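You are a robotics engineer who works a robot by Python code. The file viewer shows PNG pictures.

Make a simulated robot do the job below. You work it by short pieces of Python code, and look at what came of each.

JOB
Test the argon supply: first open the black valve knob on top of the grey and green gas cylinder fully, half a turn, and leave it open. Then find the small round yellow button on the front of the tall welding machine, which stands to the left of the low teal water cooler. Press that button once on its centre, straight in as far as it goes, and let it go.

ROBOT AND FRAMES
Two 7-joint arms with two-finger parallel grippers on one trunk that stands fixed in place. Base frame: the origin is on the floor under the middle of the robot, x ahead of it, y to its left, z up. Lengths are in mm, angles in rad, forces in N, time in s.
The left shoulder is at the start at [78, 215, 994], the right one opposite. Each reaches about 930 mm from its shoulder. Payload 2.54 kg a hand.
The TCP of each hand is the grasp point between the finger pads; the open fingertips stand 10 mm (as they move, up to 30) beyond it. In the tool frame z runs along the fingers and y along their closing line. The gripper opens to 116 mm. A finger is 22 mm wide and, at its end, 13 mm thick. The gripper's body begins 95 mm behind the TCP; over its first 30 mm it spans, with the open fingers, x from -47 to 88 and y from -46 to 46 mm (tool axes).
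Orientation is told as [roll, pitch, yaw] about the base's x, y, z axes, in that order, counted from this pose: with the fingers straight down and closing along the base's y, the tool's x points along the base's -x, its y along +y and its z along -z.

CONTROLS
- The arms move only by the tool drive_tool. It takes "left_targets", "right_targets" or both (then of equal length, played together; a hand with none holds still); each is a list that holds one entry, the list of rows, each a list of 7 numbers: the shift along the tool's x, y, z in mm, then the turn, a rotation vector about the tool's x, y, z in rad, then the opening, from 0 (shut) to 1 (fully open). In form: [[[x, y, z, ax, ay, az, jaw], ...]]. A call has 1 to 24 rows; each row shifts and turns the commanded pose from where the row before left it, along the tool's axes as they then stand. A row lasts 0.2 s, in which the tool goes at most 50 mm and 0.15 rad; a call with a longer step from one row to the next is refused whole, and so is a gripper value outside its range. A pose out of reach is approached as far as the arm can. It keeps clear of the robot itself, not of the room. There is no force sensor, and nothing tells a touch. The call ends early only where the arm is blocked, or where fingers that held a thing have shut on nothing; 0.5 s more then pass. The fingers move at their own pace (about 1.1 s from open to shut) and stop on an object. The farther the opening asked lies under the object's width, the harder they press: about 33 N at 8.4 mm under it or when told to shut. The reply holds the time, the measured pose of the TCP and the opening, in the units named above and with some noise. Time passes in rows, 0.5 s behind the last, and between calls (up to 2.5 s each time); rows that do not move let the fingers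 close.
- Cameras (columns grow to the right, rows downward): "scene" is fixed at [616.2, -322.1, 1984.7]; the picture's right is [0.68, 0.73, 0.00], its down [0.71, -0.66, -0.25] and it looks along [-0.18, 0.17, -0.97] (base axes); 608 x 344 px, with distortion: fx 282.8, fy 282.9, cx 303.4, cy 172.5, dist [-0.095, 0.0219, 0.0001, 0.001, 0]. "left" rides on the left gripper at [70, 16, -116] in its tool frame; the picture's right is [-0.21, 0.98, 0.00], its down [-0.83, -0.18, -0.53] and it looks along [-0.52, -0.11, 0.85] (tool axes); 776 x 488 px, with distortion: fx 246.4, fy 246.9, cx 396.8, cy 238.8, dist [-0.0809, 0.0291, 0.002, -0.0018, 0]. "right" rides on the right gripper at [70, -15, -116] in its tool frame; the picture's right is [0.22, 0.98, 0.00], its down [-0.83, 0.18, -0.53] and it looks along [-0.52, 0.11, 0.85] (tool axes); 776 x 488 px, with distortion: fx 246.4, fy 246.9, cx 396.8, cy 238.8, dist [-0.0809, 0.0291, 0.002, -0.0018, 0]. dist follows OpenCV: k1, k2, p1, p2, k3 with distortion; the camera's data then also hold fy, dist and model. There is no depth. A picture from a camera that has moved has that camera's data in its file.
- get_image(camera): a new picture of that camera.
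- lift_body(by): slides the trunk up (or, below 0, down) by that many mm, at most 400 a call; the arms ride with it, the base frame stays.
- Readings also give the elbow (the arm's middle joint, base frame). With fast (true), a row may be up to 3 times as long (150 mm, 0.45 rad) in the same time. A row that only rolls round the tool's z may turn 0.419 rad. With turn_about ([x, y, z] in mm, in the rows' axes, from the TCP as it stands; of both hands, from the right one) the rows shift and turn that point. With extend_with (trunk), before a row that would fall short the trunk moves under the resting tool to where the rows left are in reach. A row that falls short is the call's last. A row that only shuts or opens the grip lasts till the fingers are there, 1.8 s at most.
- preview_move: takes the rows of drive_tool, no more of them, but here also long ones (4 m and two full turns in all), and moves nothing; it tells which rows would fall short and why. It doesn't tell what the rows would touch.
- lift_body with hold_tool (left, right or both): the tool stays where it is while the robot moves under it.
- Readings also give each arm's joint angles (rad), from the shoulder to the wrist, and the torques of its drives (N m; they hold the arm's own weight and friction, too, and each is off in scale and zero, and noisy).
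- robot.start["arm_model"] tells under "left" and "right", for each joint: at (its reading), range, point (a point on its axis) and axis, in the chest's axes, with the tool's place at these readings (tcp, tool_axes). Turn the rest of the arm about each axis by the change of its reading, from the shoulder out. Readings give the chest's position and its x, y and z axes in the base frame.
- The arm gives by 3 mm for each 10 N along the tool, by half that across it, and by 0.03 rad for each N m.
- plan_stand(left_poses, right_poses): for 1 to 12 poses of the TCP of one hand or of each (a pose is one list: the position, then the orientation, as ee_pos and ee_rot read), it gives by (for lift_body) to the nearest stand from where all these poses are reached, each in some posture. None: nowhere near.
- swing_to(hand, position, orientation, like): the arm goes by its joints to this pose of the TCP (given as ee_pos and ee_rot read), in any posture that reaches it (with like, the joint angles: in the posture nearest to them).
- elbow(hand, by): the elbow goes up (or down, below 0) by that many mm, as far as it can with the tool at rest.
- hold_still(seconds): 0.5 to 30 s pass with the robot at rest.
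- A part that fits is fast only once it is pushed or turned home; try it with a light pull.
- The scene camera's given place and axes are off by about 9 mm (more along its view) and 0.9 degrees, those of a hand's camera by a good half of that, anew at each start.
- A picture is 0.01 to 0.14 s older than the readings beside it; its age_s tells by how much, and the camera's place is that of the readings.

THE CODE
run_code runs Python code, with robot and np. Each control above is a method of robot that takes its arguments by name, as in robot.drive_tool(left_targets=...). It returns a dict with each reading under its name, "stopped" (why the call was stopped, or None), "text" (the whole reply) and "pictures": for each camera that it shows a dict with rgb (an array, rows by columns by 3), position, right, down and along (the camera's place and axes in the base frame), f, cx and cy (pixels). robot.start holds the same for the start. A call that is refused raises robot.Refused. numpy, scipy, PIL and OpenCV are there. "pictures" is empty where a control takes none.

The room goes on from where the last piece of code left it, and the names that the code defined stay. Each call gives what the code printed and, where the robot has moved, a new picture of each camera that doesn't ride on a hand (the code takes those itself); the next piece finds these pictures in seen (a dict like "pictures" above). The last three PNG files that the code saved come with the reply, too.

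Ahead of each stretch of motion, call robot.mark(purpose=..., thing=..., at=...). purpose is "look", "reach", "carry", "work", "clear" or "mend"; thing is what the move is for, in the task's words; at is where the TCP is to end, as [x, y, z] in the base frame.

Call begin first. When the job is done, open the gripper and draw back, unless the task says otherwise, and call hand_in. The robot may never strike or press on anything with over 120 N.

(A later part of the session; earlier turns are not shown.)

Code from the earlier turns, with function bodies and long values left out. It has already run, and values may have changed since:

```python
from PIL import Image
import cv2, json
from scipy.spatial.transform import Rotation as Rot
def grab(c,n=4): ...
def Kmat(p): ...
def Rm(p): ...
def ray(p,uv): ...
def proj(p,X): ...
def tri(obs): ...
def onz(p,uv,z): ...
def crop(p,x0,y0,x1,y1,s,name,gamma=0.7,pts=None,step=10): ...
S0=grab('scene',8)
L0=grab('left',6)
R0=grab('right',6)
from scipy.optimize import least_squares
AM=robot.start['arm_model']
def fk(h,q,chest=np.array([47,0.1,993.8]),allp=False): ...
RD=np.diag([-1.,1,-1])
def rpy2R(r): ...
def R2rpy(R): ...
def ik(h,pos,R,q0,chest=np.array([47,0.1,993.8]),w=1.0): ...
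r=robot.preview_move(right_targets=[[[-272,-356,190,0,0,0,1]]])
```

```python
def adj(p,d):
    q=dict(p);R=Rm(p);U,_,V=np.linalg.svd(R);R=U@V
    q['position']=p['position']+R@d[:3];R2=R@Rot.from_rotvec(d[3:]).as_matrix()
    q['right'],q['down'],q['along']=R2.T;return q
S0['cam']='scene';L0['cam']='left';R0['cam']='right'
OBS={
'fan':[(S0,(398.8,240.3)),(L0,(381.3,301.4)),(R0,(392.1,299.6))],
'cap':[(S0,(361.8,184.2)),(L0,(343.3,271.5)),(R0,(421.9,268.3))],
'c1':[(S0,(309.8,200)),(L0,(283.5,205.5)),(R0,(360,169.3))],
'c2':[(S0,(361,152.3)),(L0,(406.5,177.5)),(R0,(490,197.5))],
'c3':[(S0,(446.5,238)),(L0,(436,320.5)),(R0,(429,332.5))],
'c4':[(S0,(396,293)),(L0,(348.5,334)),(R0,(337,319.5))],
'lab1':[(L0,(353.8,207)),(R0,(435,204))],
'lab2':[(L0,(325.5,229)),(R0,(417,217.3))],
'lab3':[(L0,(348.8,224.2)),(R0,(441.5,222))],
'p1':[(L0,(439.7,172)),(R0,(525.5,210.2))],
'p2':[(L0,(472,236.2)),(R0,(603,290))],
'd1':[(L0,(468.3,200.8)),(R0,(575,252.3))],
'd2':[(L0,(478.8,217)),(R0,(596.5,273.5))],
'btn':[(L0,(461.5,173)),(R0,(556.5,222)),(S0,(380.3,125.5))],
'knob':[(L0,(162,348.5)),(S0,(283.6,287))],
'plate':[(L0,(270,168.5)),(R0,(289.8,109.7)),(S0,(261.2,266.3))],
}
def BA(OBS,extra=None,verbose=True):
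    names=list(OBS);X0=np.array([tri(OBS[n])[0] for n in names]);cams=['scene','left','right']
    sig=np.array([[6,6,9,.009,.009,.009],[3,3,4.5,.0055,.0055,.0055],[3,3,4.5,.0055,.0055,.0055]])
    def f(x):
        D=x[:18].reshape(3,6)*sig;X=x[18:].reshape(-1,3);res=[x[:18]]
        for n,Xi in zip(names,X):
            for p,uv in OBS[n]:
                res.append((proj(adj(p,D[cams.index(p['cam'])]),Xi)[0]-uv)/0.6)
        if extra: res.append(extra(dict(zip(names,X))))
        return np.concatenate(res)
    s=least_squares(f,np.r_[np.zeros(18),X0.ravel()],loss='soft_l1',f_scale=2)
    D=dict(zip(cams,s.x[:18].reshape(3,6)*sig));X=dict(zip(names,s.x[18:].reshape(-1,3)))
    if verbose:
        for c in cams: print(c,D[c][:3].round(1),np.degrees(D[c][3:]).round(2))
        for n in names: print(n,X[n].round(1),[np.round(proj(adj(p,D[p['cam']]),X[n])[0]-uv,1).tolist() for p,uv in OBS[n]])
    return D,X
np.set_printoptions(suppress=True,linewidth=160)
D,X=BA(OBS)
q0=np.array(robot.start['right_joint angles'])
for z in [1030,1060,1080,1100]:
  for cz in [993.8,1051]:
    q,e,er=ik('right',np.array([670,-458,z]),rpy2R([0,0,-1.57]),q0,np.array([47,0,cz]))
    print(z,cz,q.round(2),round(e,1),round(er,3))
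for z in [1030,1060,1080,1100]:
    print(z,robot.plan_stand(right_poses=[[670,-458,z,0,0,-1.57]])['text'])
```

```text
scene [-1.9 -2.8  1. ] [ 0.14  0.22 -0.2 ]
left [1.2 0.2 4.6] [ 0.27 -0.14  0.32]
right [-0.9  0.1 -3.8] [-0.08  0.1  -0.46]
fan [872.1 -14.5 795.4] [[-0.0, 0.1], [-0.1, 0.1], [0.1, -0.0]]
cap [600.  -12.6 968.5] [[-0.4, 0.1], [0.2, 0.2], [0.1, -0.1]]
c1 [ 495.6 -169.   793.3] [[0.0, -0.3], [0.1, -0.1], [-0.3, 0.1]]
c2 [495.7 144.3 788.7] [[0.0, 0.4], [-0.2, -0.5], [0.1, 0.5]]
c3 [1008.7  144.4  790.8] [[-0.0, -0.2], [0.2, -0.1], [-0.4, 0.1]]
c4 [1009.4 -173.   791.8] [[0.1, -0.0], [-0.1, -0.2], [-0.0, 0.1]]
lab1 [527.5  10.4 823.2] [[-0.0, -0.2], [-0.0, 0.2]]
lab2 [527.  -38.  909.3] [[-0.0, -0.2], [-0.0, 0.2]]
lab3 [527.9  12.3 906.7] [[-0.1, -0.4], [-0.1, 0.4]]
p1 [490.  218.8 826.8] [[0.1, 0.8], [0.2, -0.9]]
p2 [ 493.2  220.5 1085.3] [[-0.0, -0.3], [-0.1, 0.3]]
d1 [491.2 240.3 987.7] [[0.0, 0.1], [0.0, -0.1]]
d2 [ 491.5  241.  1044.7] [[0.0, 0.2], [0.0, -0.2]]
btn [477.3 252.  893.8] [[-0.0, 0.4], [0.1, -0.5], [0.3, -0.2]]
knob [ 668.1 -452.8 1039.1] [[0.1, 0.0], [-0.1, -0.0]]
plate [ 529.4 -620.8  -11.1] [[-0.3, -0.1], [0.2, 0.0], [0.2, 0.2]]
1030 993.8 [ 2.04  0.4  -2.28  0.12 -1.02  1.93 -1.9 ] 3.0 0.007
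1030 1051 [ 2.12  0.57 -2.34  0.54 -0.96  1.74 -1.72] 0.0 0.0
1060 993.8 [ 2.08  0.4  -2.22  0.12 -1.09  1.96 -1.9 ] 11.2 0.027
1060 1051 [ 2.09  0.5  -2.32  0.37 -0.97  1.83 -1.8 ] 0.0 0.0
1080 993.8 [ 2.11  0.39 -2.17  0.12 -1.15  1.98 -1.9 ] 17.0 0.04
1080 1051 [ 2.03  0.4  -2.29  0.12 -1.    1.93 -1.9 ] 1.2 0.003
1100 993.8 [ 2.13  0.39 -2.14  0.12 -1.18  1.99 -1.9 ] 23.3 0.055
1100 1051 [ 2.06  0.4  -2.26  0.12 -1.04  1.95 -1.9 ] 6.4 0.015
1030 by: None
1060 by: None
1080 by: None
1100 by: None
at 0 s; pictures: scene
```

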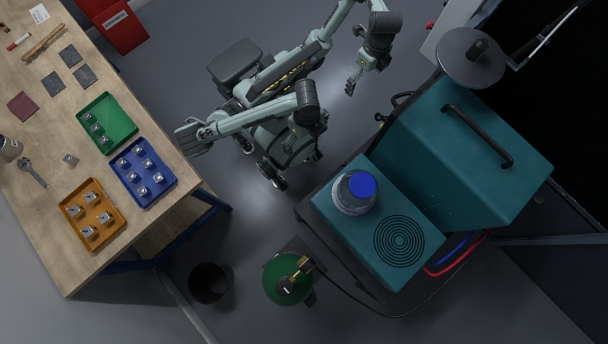

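```python
def state():
    return robot.get_image(camera='scene')
def pose(h,n=4):
    rs=[state() for _ in range(n)]
    return np.mean([r[h+'_ee_pos'] for r in rs],0),Rot.from_matrix([rpy2R(r[h+'_ee_rot']) for r in rs]).mean().as_matrix()
def mkrows(p,R,way):
    rows=[]
    for p2,R2,j in way:
        rows.append([*map(float,R.T@(np.array(p2)-p)),*map(float,Rot.from_matrix(R.T@R2).as_rotvec()),float(j)])
        p,R=np.array(p2),R2
    return rows
print(state()['text'])
robot.mark(purpose='reach',thing='black valve knob of the gas cylinder',at=[668,-453,1040])
r=robot.lift_body(by=57);print(r['text'])
```

```text
taken
time_s: 1.3
left_ee_pos: [380.6, 144.9, 1295.7]
left_ee_rot: [0.001, 0.0, 0.001]
left_grip_width: 116.0
left_joint angles: [2.948, 0.414, -2.21, 1.312, -0.445, 2.009, -2.405]
left_joint torques: [8.05, -1.73, 3.28, -6.58, 0.23, -0.02, -0.04]
left_elbow: [152.1, 344.0, 1366.6]
right_ee_pos: [394.2, -105.4, 1269.9]
right_ee_rot: [0.003, 0.001, -0.001]
right_grip_width: 115.9
right_joint angles: [2.723, 0.449, -1.873, 1.358, -0.593, 2.009, -2.164]
right_joint torques: [9.84, -1.42, 5.1, -5.43, -0.04, 0.06, -0.21]
right_elbow: [216.0, -349.4, 1342.4]
trunk travel left (down, up): [-288.0, 1.0]
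chest position: [48.8, 1.0, 1050.5]
chest axes: [[1.0, 0.0, -0.0003], [0.0, 1.0, 0.0], [0.0003, 0.0, 1.0]]
at 1 s; pictures: scene
```

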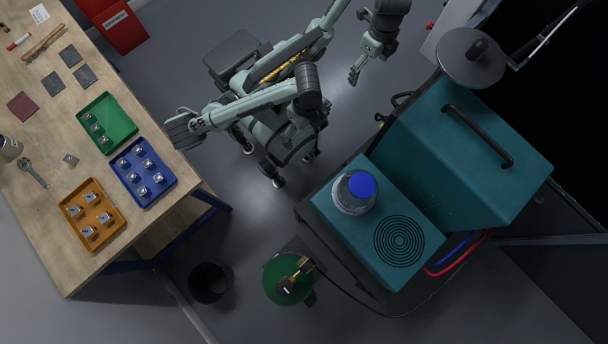

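```python
pR,RR=pose('right');print(pR,R2rpy(RR))
def A(p): return adj(p,D[p['cam']])
print('gauge',tri([(A(L0),(203,334)),(A(S0),(304,262))]))
print('nut',tri([(A(L0),(190,322)),(A(S0),(291.5,279)),(A(R0),(199.5,253))]))
for y0 in [-3.7,-3.9,-4.1]:
    way=[([520,-290,1175],rpy2R([0,0,y0/2]),1),([625,-412,1100],rpy2R([0,0,y0]),.8),([668,-453,1068],rpy2R([0,0,y0]),.8),([668,-453,1040],rpy2R([0,0,y0]),.8)]
    way+=[([668,-453,1040],rpy2R([0,0,y0+a]),.4) for a in [1,2,3,3.2,3.4]]
    print(y0,robot.preview_move(right_targets=[mkrows(pR,RR,way)])['text'])
L1=grab('left',6);L1['cam']='left';R1=grab('right',6);R1['cam']='right'
crop(L1,130,220,310,380,6,'a.png')
crop(R1,130,140,320,300,6,'b.png')
```

```text
Traceback (most recent call last):
  File "code7", line 2, in <module>
    pR,RR=pose('right');print(pR,R2rpy(RR))
          ~~~~^^^^^^^^^
  File "code6", line 6, in pose
    return np.mean([r[h+'_ee_pos'] for r in rs],0),Rot.from_matrix([rpy2R(r[h+'_ee_rot']) for r in rs]).mean().as_matrix()
                    ~^^^^^^^^^^^^^
KeyError: 'right_ee_pos'
at 1 s; pictures: none, as the robot has not moved
```

```python
last=r
def pose(h,r): return np.array(r[h+'_ee_pos'],float),rpy2R(r[h+'_ee_rot'])
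pR,RR=pose('right',last);print(pR,R2rpy(RR))
def A(p): return adj(p,D[p['cam']])
print('gauge',tri([(A(L0),(203,334)),(A(S0),(304,262))]))
print('nut',tri([(A(L0),(190,322)),(A(S0),(291.5,279)),(A(R0),(199.5,253))]))
for y0 in [-3.7,-3.9,-4.1]:
    way=[([520,-290,1175],rpy2R([0,0,y0/2]),1),([625,-412,1100],rpy2R([0,0,y0]),.8),([668,-453,1068],rpy2R([0,0,y0]),.8),([668,-453,1040],rpy2R([0,0,y0]),.8)]
    way+=[([668,-453,1040],rpy2R([0,0,y0+a]),.4) for a in [1,2,3,3.2,3.4]]
    print(y0,robot.preview_move(right_targets=[mkrows(pR,RR,way)])['text'])
L1=grab('left',6);L1['cam']='left';R1=grab('right',6);R1['cam']='right'
crop(L1,130,220,310,380,6,'a.png')
crop(R1,130,140,320,300,6,'b.png')
```

```text
[ 394.2 -105.4 1269.9] [ 0.003  0.001 -0.001]
gauge (array([ 657.5, -352.2, 1023.6]), [1.6, 1.6])
nut (array([ 665.2, -429.2,  970.1]), [4.4, 7.5, 6.6])
-3.7 every row is in reach
-3.9 every row is in reach
-4.1 every row is in reach
at 1 s; pictures: scene, a.png, b.png
```

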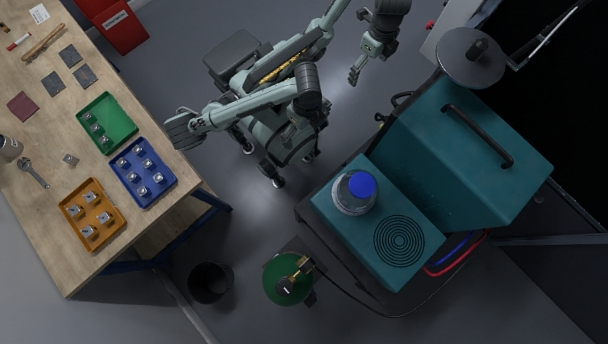

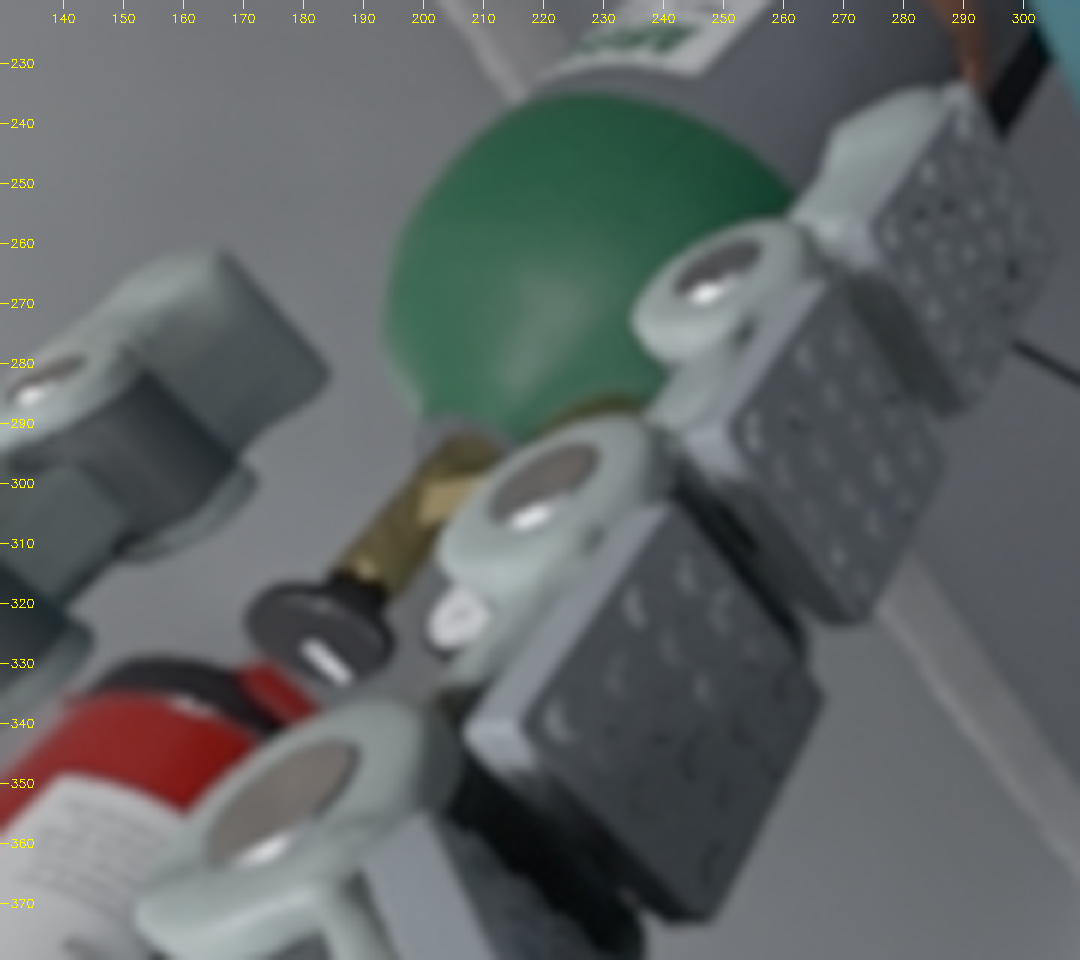

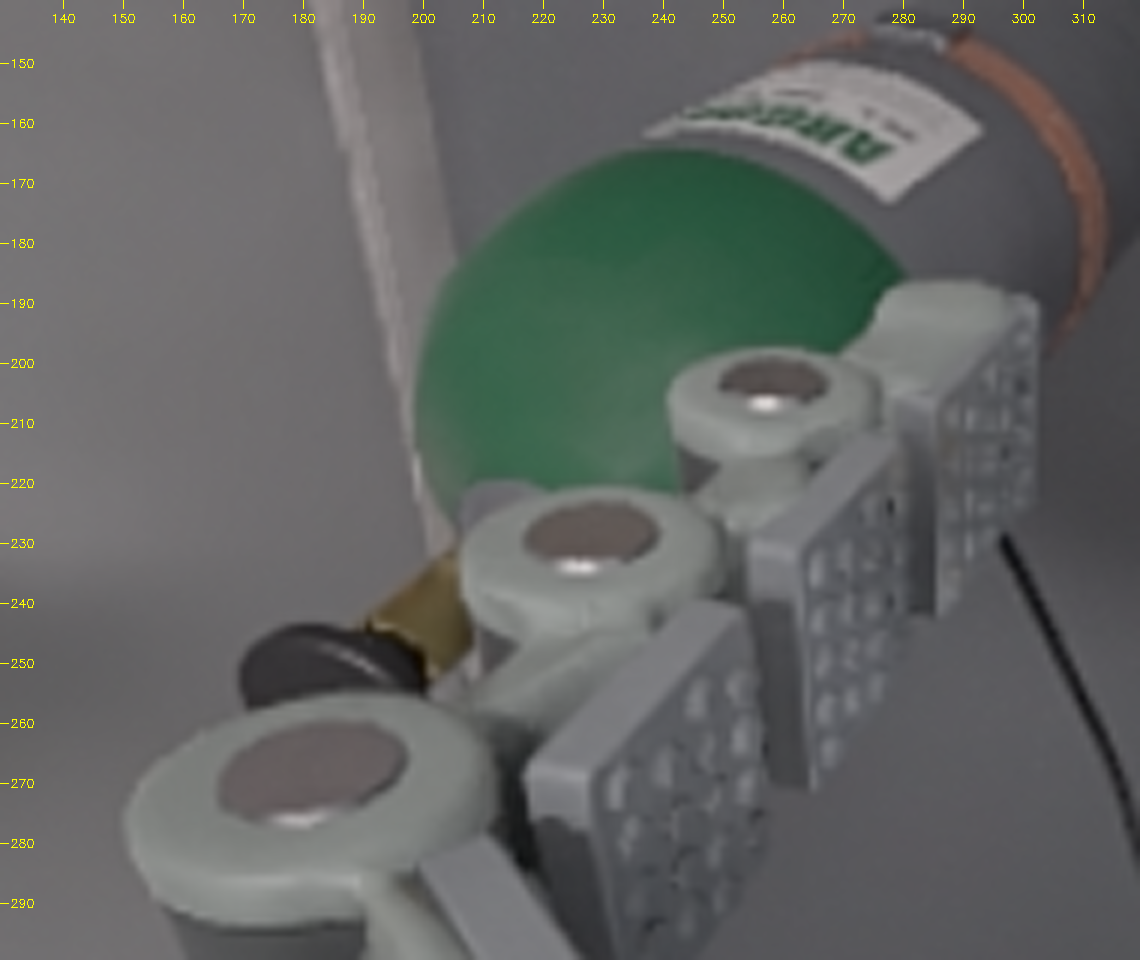

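```python
def prof(n):
    w=np.ones(n)
    if n>=4: w[0]=w[-1]=.55
    return np.cumsum(w)/w.sum()
CMD={'right':pose('right',last),'left':pose('left',last)}
def go(h,way,preview=False):
    global last
    rows=mkrows(*CMD[h],way)
    if preview:
        return robot.preview_move(**{h+'_targets':[rows]})['text']
    r=robot.drive_tool(**{h+'_targets':[rows]});last=r
    CMD[h]=(np.array(way[-1][0],float),way[-1][1])
    if r['stopped']: print('STOPPED',r['text']);CMD[h]=pose(h,r)
    else: print('\n'.join(l for l in r['text'].split('\n') if not l.startswith('left' if h=='right' else 'right')))
    return r
p0=CMD['right'][0];p1=np.array([560,-348,1147.]);e0=R2rpy(CMD['right'][1]);e1=np.array([0,0,-2.5])
way=[(p0+(p1-p0)*s,rpy2R(e0+(e1-e0)*s),1) for s in prof(18)]
t=go('right',way,True);print(t)
if 'every row' in t:
    go('right',way)
    R2=grab('right',6);R2['cam']='right'
    crop(R2,0,0,776,488,2,'a.png',step=50)
    u,v=proj(A(R2),[668,-453,1040])[0].astype(int);print(u,v)
    crop(R2,u-130,v-70,u+60,v+60,6,'b.png',pts=proj(A(R2),[668,-453,1040]))
```

```text
every row is in reach
time_s: 5.4
right_ee_pos: [559.9, -348.4, 1147.4]
right_ee_rot: [0.006, 0.001, -2.5]
right_grip_width: 115.9
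right_joint angles: [2.538, 0.7, -2.264, 1.162, -0.949, 1.862, -0.342]
right_joint torques: [14.26, -7.12, 6.4, -3.91, -0.24, -0.18, -0.1]
right_elbow: [245.8, -429.1, 1272.2]
right joints allow a turn about the tool's z of: [3.316, -2.618]
trunk travel left (down, up): [-288.0, 1.0]
chest position: [48.6, 1.2, 1050.4]
chest axes: [[1.0, 0.0, 0.0001], [0.0, 1.0, -0.0002], [-0.0001, 0.0002, 1.0]]
548 185
at 5 s; pictures: scene, a.png, b.png
```

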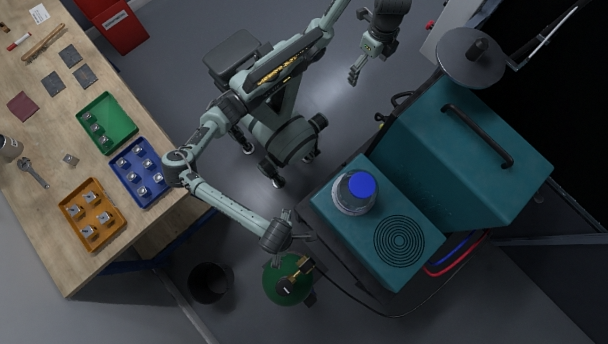

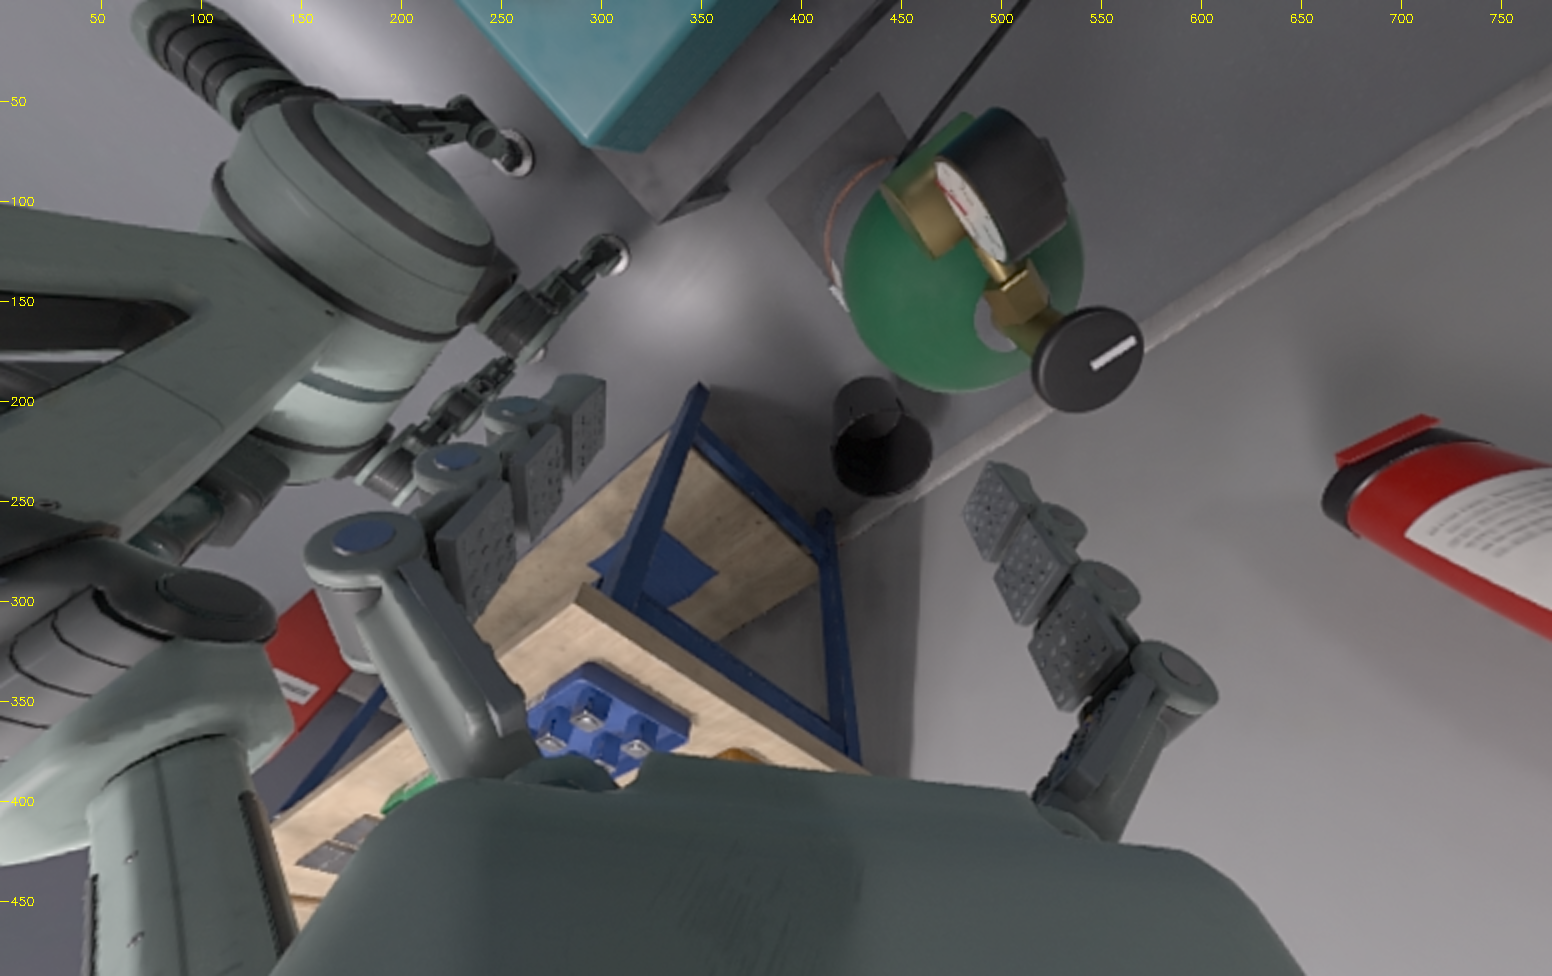

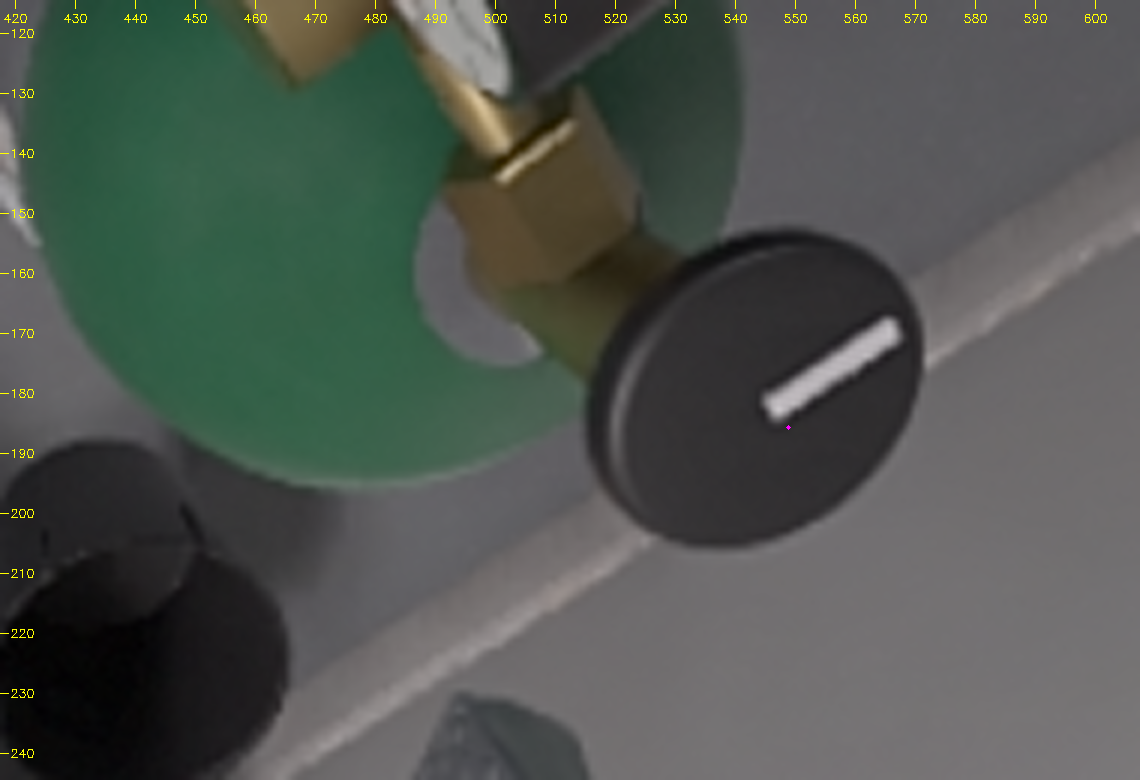

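```python
OBS.pop('knob')
OBS['mi']=[(R2,(545.7,182.8)),(S0,(283.4,286.7)),(L1,(180.5,327.3)),(L0,(162,348.5))]
OBS['mo']=[(R2,(567,168.9)),(S0,(288.9,293.0)),(L1,(187.3,333))]
OBS['pl2']=[(R2,(383,99)),(S0,(297,234.5))]
OBS['pl3']=[(R2,(438.5,45.7)),(S0,(328,269.5))]
OBS['c1'].append((R2,(293.3,71.5)))
ex=lambda X:np.array([(X[n][2]-6)/6 for n in ['plate','pl2','pl3']]+[(X[n][2]-X['c1'][2])/2 for n in ['c2','c3','c4']]+[(X['mi'][2]-X['mo'][2])/.3])
D,X=BA(OBS,ex)
K=X['mi'].copy()
th=np.linspace(0,2*np.pi,24,endpoint=False)
def circ(c,r): return np.c_[c[0]+r*np.cos(th),c[1]+r*np.sin(th),np.full(len(th),c[2])]
crop(R2,490,135,590,220,10,'a.png',pts=proj(A(R2),np.r_[circ(K-[0,0,2],27),circ(K-[0,0,12],27)]))
crop(R2,420,35,560,150,8,'b.png')
crop(L1,160,290,220,345,14,'c.png',pts=proj(A(L1),np.r_[circ(K-[0,0,2],27),circ(K-[0,0,12],27)]))
```

```text
scene [-1.7 -1.3  4.1] [ 0.31  0.23 -0.26]
left [1.1 0.9 5.6] [ 0.31 -0.13  0.28]
right [-0.3  0.9 -4.3] [-0.06  0.18 -0.43]
fan [868.9 -13.4 798.7] [[-0.0, 0.1], [-0.1, 0.1], [0.2, -0.1]]
cap [598.8 -11.7 970.7] [[-0.3, 0.1], [0.1, 0.2], [0.1, -0.1]]
c1 [ 495.2 -167.7  794.9] [[0.1, -0.1], [0.2, -0.3], [-0.4, 0.0], [0.0, -0.1]]
c2 [494.2 143.9 794.5] [[0.0, 0.3], [-0.4, -0.5], [0.2, 0.6]]
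c3 [1004.1  144.6  794.7] [[-0.1, -0.2], [0.2, 0.1], [-0.3, 0.0]]
c4 [1005.6 -170.8  794.9] [[0.1, -0.0], [-0.2, -0.1], [0.0, 0.1]]
lab1 [526.5  11.2 826.6] [[-0.1, -0.3], [-0.1, 0.3]]
lab2 [526.3 -37.  911.7] [[-0.0, -0.2], [-0.0, 0.2]]
lab3 [527.1  13.1 909.4] [[-0.1, -0.4], [-0.1, 0.4]]
p1 [488.7 217.9 831.5] [[0.1, 0.7], [0.2, -0.8]]
p2 [ 492.1  219.5 1087.9] [[-0.0, -0.2], [-0.0, 0.2]]
d1 [490.  239.2 991.2] [[0.0, 0.1], [0.0, -0.1]]
d2 [ 490.3  239.8 1047.7] [[0.0, 0.2], [0.1, -0.3]]
btn [476.1 250.8 898.2] [[-0.0, 0.4], [0.1, -0.5], [0.2, -0.2]]
plate [ 527.1 -612.4    4.9] [[-0.4, -0.1], [0.1, 0.1], [0.2, 0.0]]
mi [ 667.4 -450.  1039.7] [[-0.1, 0.3], [0.2, 0.4], [0.4, 0.1], [0.1, -0.2]]
mo [ 690.  -449.9 1039.6] [[0.1, -0.1], [-0.4, -0.4], [-0.2, 0.3]]
pl2 [ 531.5 -295.     6.1] [[-0.1, -0.2], [-0.3, 0.1]]
pl3 [ 844.1 -295.2    5.9] [[0.1, 0.1], [0.2, -0.2]]
at 5 s; pictures: a.png, b.png, c.png
```

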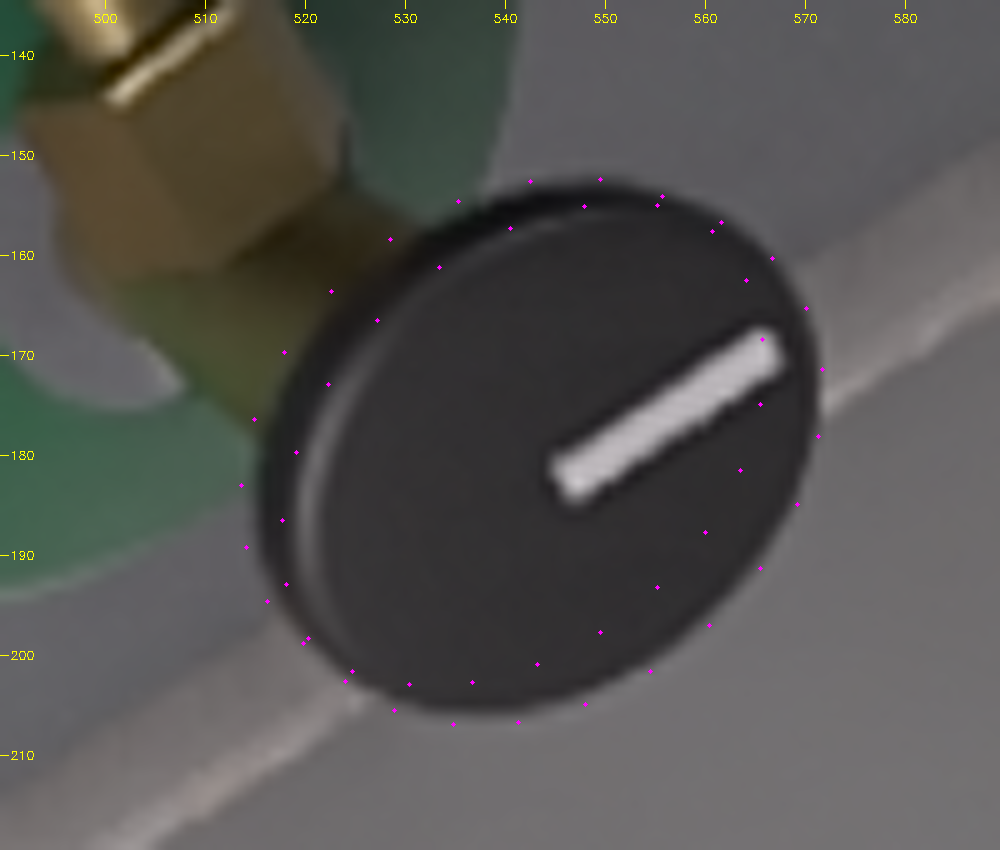

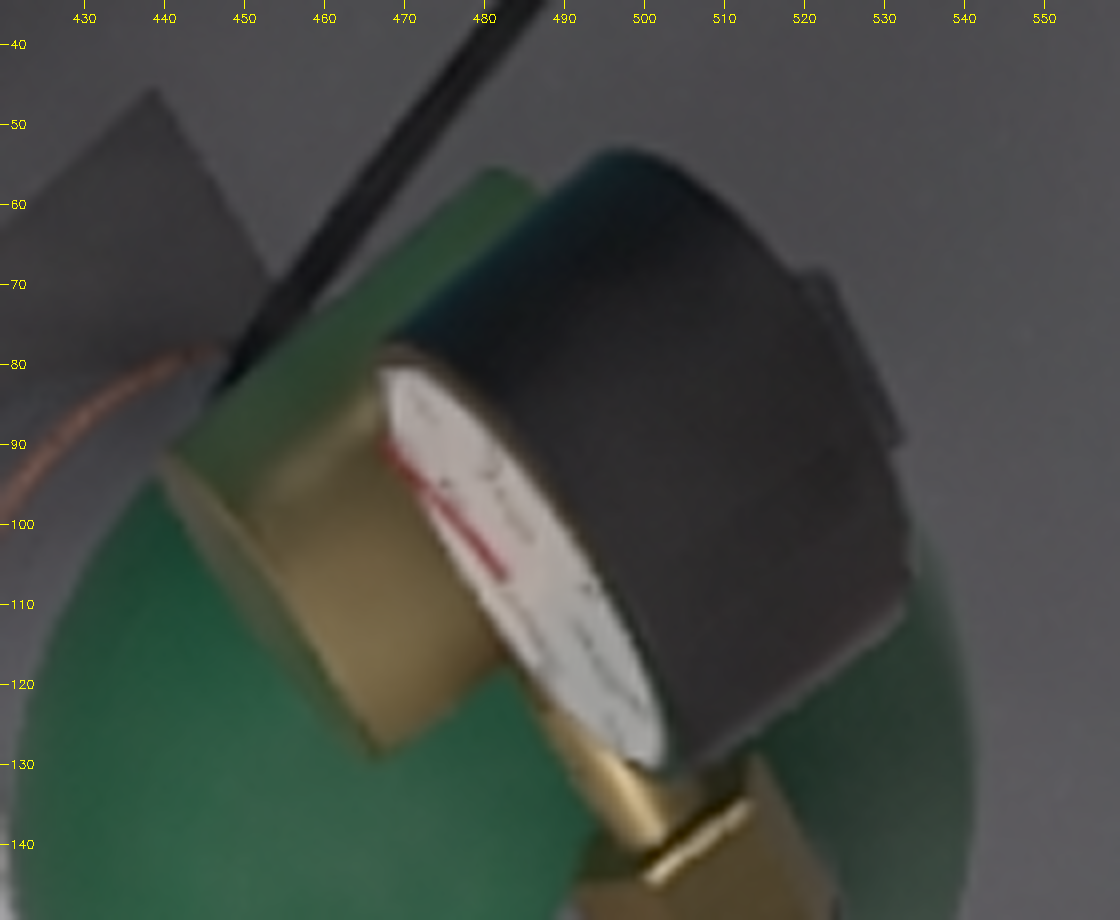

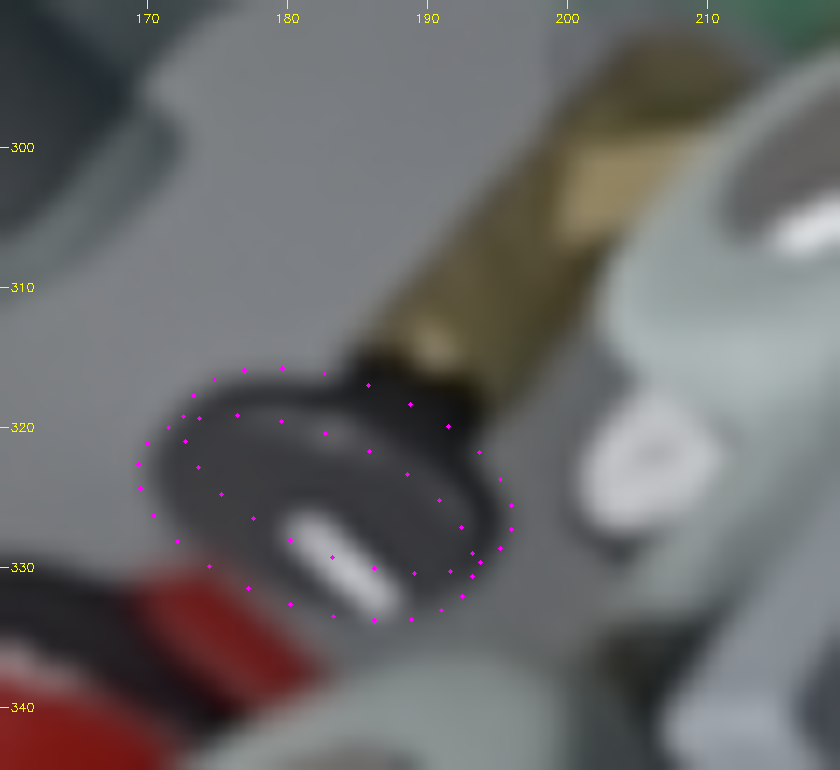

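```python
p0=CMD['right'][0];p1=np.array([657,-441,1080.]);Y0=-3.8
way=[(p0+(p1-p0)*s,rpy2R([0,0,-2.5+(Y0+2.5)*s]),1-.32*s) for s in prof(10)]
t=go('right',way,True);print(t)
if 'every row' in t:
    go('right',way)
    R3=grab('right',6);R3['cam']='right'
    crop(R3,0,0,776,488,2,'a.png',step=50)
    crop(R3,270,120,530,320,5,'b.png',pts=proj(A(R3),np.r_[[K],circ(K-[0,0,2],26.2)]))
    L2=grab('left',6);L2['cam']='left'
    crop(L2,110,280,230,400,8,'c.png',pts=proj(A(L2),np.r_[[K],[last['right_ee_pos']]]))
```

```text
every row is in reach
time_s: 8.1
right_ee_pos: [655.8, -442.7, 1081.2]
right_ee_rot: [0.002, 0.005, 2.484]
right_grip_width: 77.9
right_joint angles: [2.183, 0.565, -2.253, 0.562, -1.038, 1.834, 0.548]
right_joint torques: [18.3, -6.11, 4.3, -3.56, -0.11, -0.14, -0.18]
right_elbow: [335.3, -388.4, 1216.3]
right joints allow a turn about the tool's z of: [2.443, -3.491]
trunk travel left (down, up): [-288.0, 1.0]
chest position: [48.8, 1.0, 1050.8]
chest axes: [[1.0, 0.0, -0.0002], [0.0, 1.0, 0.0], [0.0002, 0.0, 1.0]]
at 8 s; pictures: scene, a.png, b.png, c.png
```

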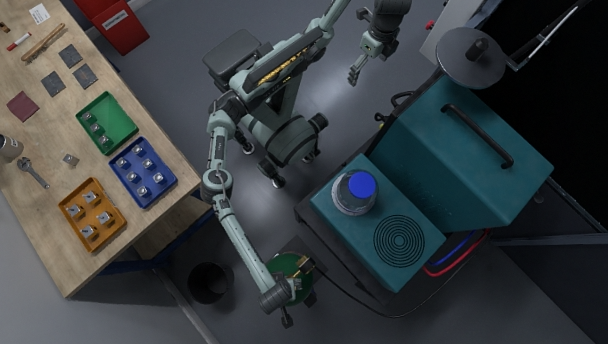

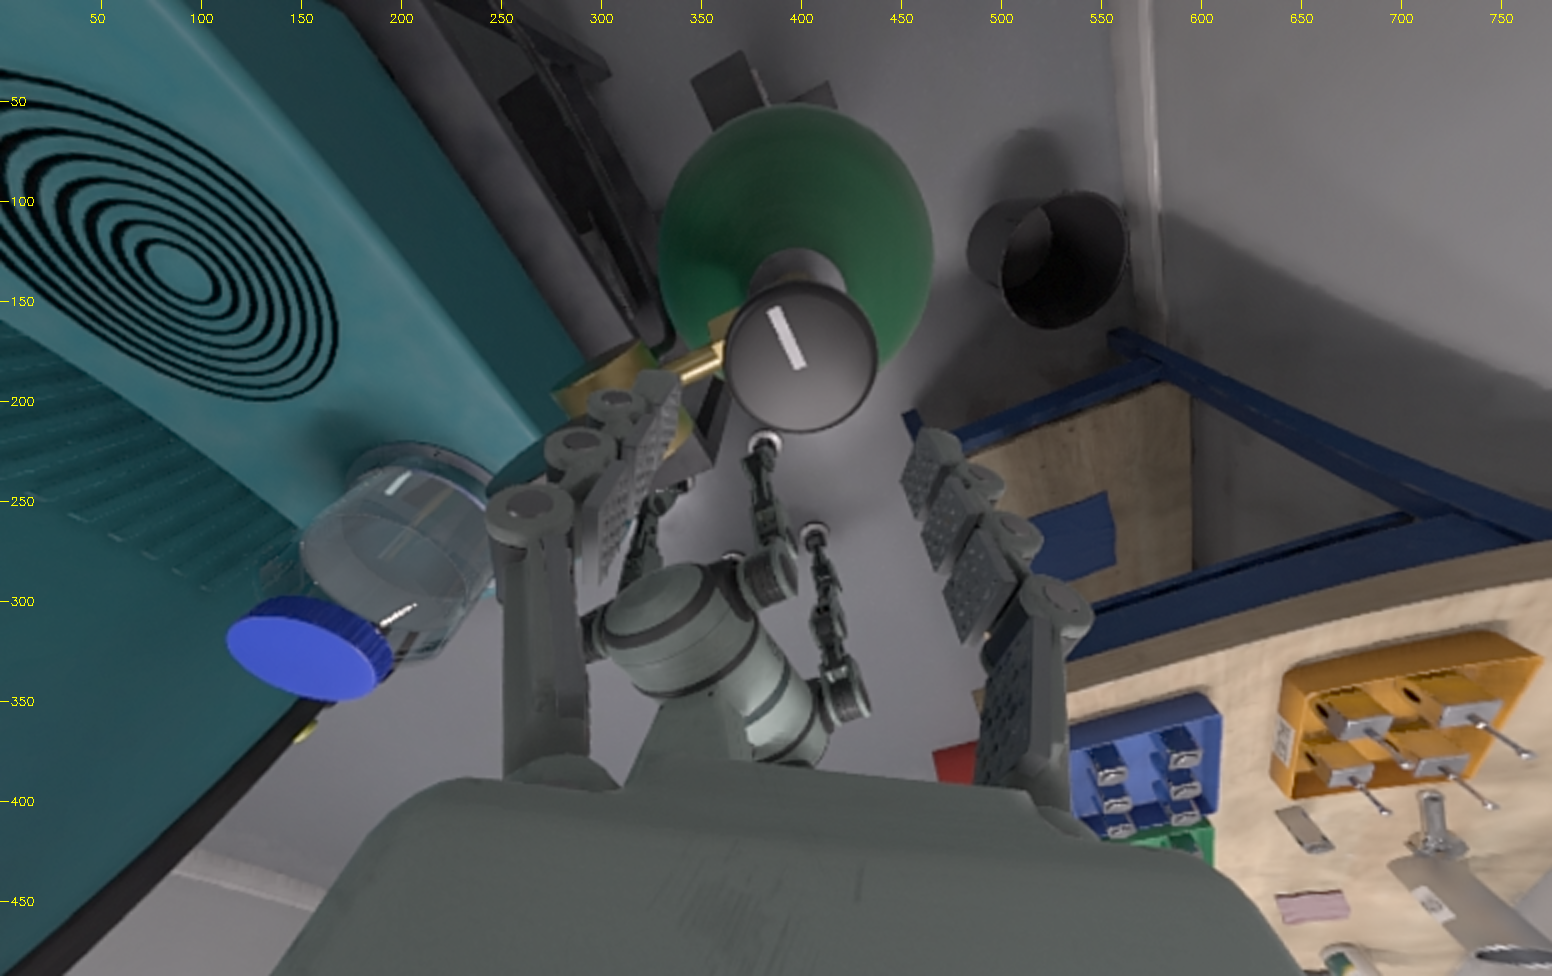

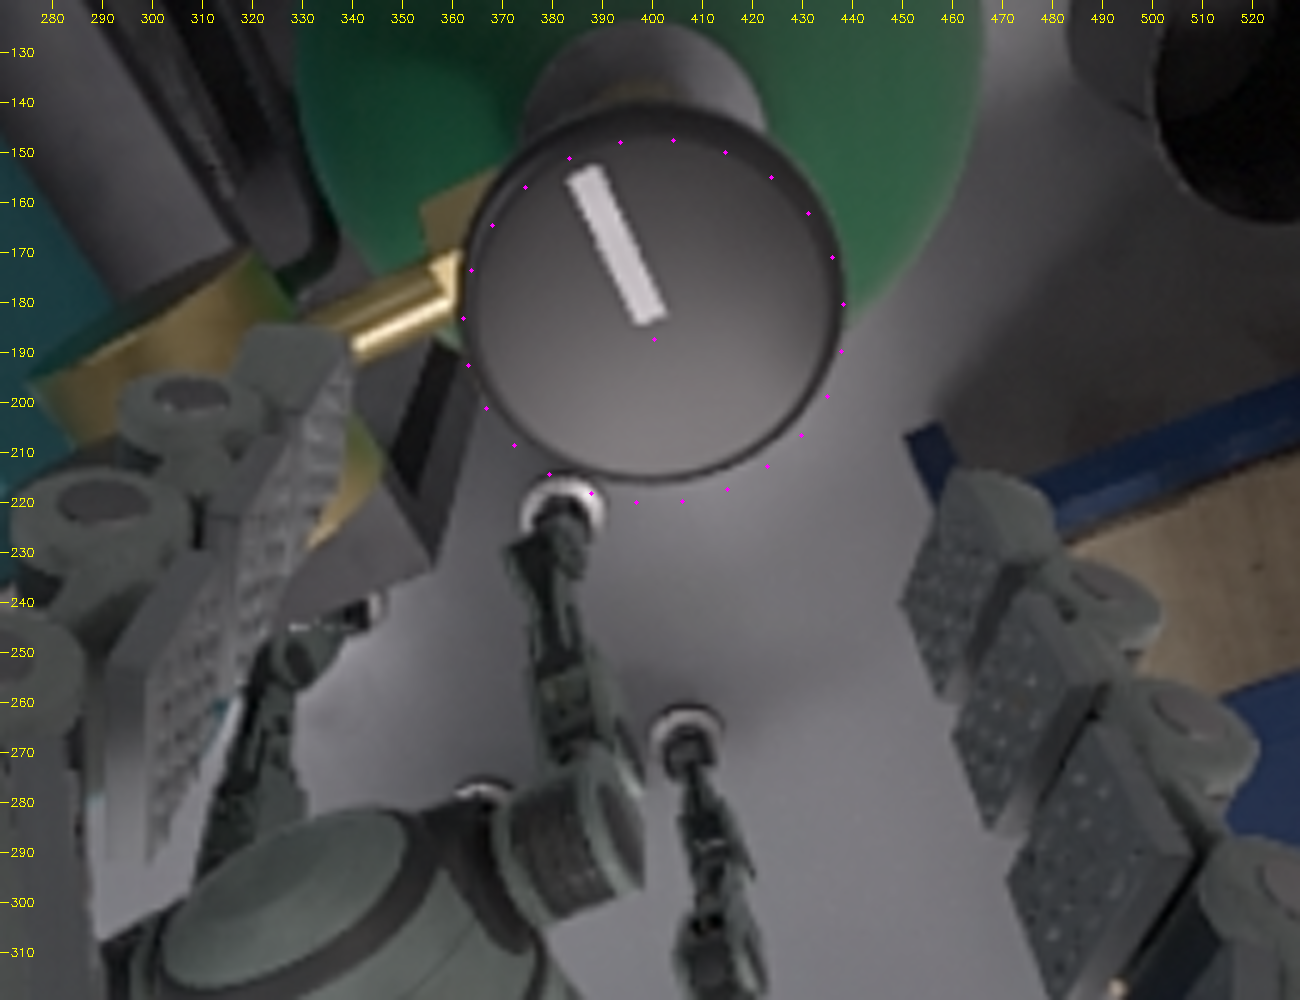

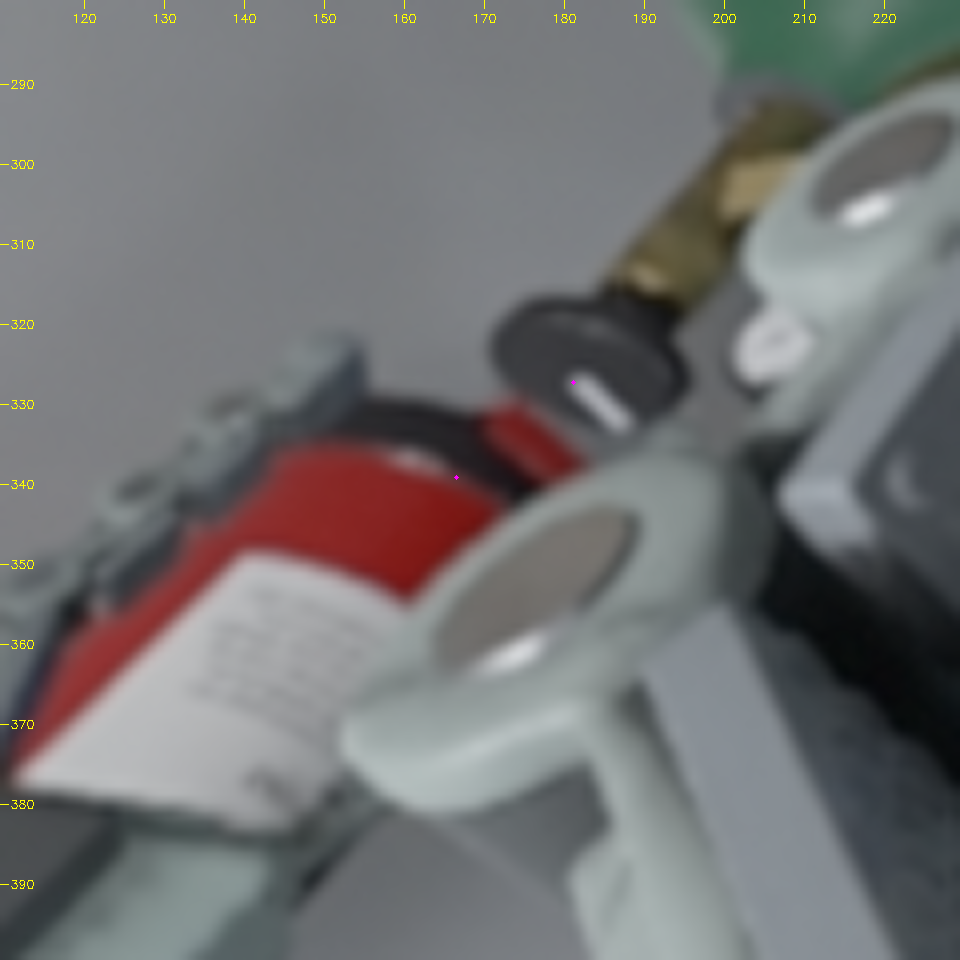

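```python
OBS['mi'].append((R3,(400.4,183.6)));OBS['mo'].append((R3,(386,153.6)))
OBS['fan'].append((R3,(89,135.3)));OBS['cap'].append((R3,(150.5,329)))
def toolcam(h):
    p={k:v for k,v in (R0 if h=='right' else L0).items() if k!='rgb'}
    s=1 if h=='right' else -1
    pos,R=pose(h,robot.start)
    p['position']=R.T@(p['position']-pos)
    for k in ['right','down','along']: p[k]=R.T@p[k]
    return p
TR=toolcam('right');TL=toolcam('left')
print({k:np.round(TR[k],4) for k in ['position','right','down','along']})
print({k:np.round(TL[k],4) for k in ['position','right','down','along']})
pos,R=pose('right',last);print(R.T@(R3['position']-pos),R.T@R3['along'],R.T@R3['right'])
D,X=BA(OBS,ex)
def ony(p,uv,y):
    o,d=ray(p,uv);return (o+d*(y-o[1])/d[1]).round(1)
def onx(p,uv,x):
    o,d=ray(p,uv);return (o+d*(x-o[0])/d[0]).round(1)
for T in [TR,A(TR)]:
    print([ony(T,uv,y) for uv,y in [((302,190),-58),((302,222),-58),((493.5,231),58),((479.7,258),58)]])
    print([ony(T,uv,y) for uv,y in [((339.5,187),-39),((338.5,215),-39),((459.5,215.5),39),((449.7,240.5),39),((468.5,233),39),((457,259.5),39)]])
a=np.hstack([crop(R3,280,175,355,265,9,None,gamma=.6),crop(R3,440,200,515,290,9,None,gamma=.6)]);Image.fromarray(a).save('a.png')
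a=np.hstack([crop(R2,235,175,310,265,9,None,gamma=.6),crop(R2,472,220,547,310,9,None,gamma=.6)]);Image.fromarray(a).save('b.png')
```

```text
{'position': array([  70.0687,  -16.1255, -114.919 ]), 'right': array([0.2132, 0.977 , 0.0004]), 'down': array([-0.8258,  0.1804, -0.5344]), 'along': array([-0.5222,  0.1137,  0.8452])}
{'position': array([  69.5834,   16.7862, -116.5833]), 'right': array([-0.2159,  0.9764,  0.0005]), 'down': array([-0.8247, -0.182 , -0.5355]), 'along': array([-0.5227, -0.116 ,  0.8446])}
[  69.96856085  -16.0911622  -114.18399622] [-0.52186054  0.11351474  0.84542999] [0.21484819 0.97664849 0.00152753]
scene [-2.2 -1.4  0.1] [ 0.34  0.27 -0.39]
left [ 2.8 -0.4  3. ] [ 0.35 -0.02  0.2 ]
right [-0.4  1.3 -3.5] [ 0.03  0.42 -0.61]
fan [869.9  -9.9 797.4] [[0.1, -0.2], [0.1, 0.2], [0.1, 0.3], [0.2, -0.0]]
cap [599.8  -9.1 969.7] [[0.0, 0.1], [0.5, 0.7], [0.2, 0.5], [0.8, 0.2]]
c1 [ 495.  -167.5  791.6] [[-0.1, 0.1], [0.1, -0.3], [-0.9, -0.5], [-0.1, -0.7]]
c2 [493.5 146.9 791.3] [[0.0, 0.4], [-0.3, -0.5], [0.2, 0.6]]
c3 [1006.3  149.2  791.4] [[-0.1, -0.3], [0.3, -0.1], [-0.6, 0.2]]
c4 [1008.3 -168.   791.6] [[0.2, -0.2], [0.1, -0.3], [-0.4, 0.2]]
lab1 [526.1  13.4 824.3] [[-0.0, -0.2], [-0.0, 0.2]]
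lab2 [526.  -35.2 910.1] [[-0.0, -0.1], [-0.0, 0.1]]
lab3 [526.8  15.2 907.5] [[-0.1, -0.4], [-0.1, 0.3]]
p1 [487.9 221.6 828.2] [[0.1, 0.7], [0.2, -0.8]]
p2 [ 492.   223.1 1086. ] [[-0.0, -0.2], [-0.1, 0.3]]
d1 [489.5 243.  988.6] [[0.0, 0.1], [0.0, -0.1]]
d2 [ 490.   243.6 1045.5] [[0.0, 0.2], [0.0, -0.2]]
btn [475.2 254.6 895.2] [[-0.0, 0.3], [0.1, -0.5], [0.3, -0.1]]
plate [ 527.6 -610.3    3.3] [[-0.4, 0.1], [-0.0, 0.1], [0.3, -0.3]]
mi [ 668.8 -451.2 1037.9] [[0.1, 0.1], [0.1, 0.5], [0.2, 0.1], [0.1, -0.4], [0.0, 0.1]]
mo [ 691.1 -451.  1037.9] [[-0.1, -0.1], [-0.6, -0.4], [-0.4, 0.2], [-0.1, -0.1]]
pl2 [ 533.5 -295.2    6.1] [[-0.2, -0.2], [-0.3, 0.3]]
pl3 [ 846.3 -294.1    6.1] [[0.0, 0.1], [0.2, -0.0]]
[array([  9.4, -58. ,  16.5]), array([-12.3, -58. ,  17.7]), array([ 8.8, 58. , 13.8]), array([-12.8,  58. ,  14.5])]
[array([ 10.8, -39. ,  28.1]), array([-12.8, -39. ,  36. ]), array([ 8.3, 39. , 27.4]), array([-11.5,  39. ,  27.5]), array([ 8.8, 39. ,  4.5]), array([-10.5,  39. ,   4.6])]
[array([  9.2, -58. ,  13.8]), array([-13.3, -58. ,  15.9]), array([10.7, 58. ,  9.7]), array([-10.5,  58. ,   9.9])]
[array([ 10.5, -39. ,  26.2]), array([-14.5, -39. ,  36.4]), array([10.1, 39. , 23.1]), array([-9.2, 39. , 22.6]), array([10.6, 39. ,  0.3]), array([-8.3, 39. , -0.1])]
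at 8 s; pictures: a.png, b.png
```

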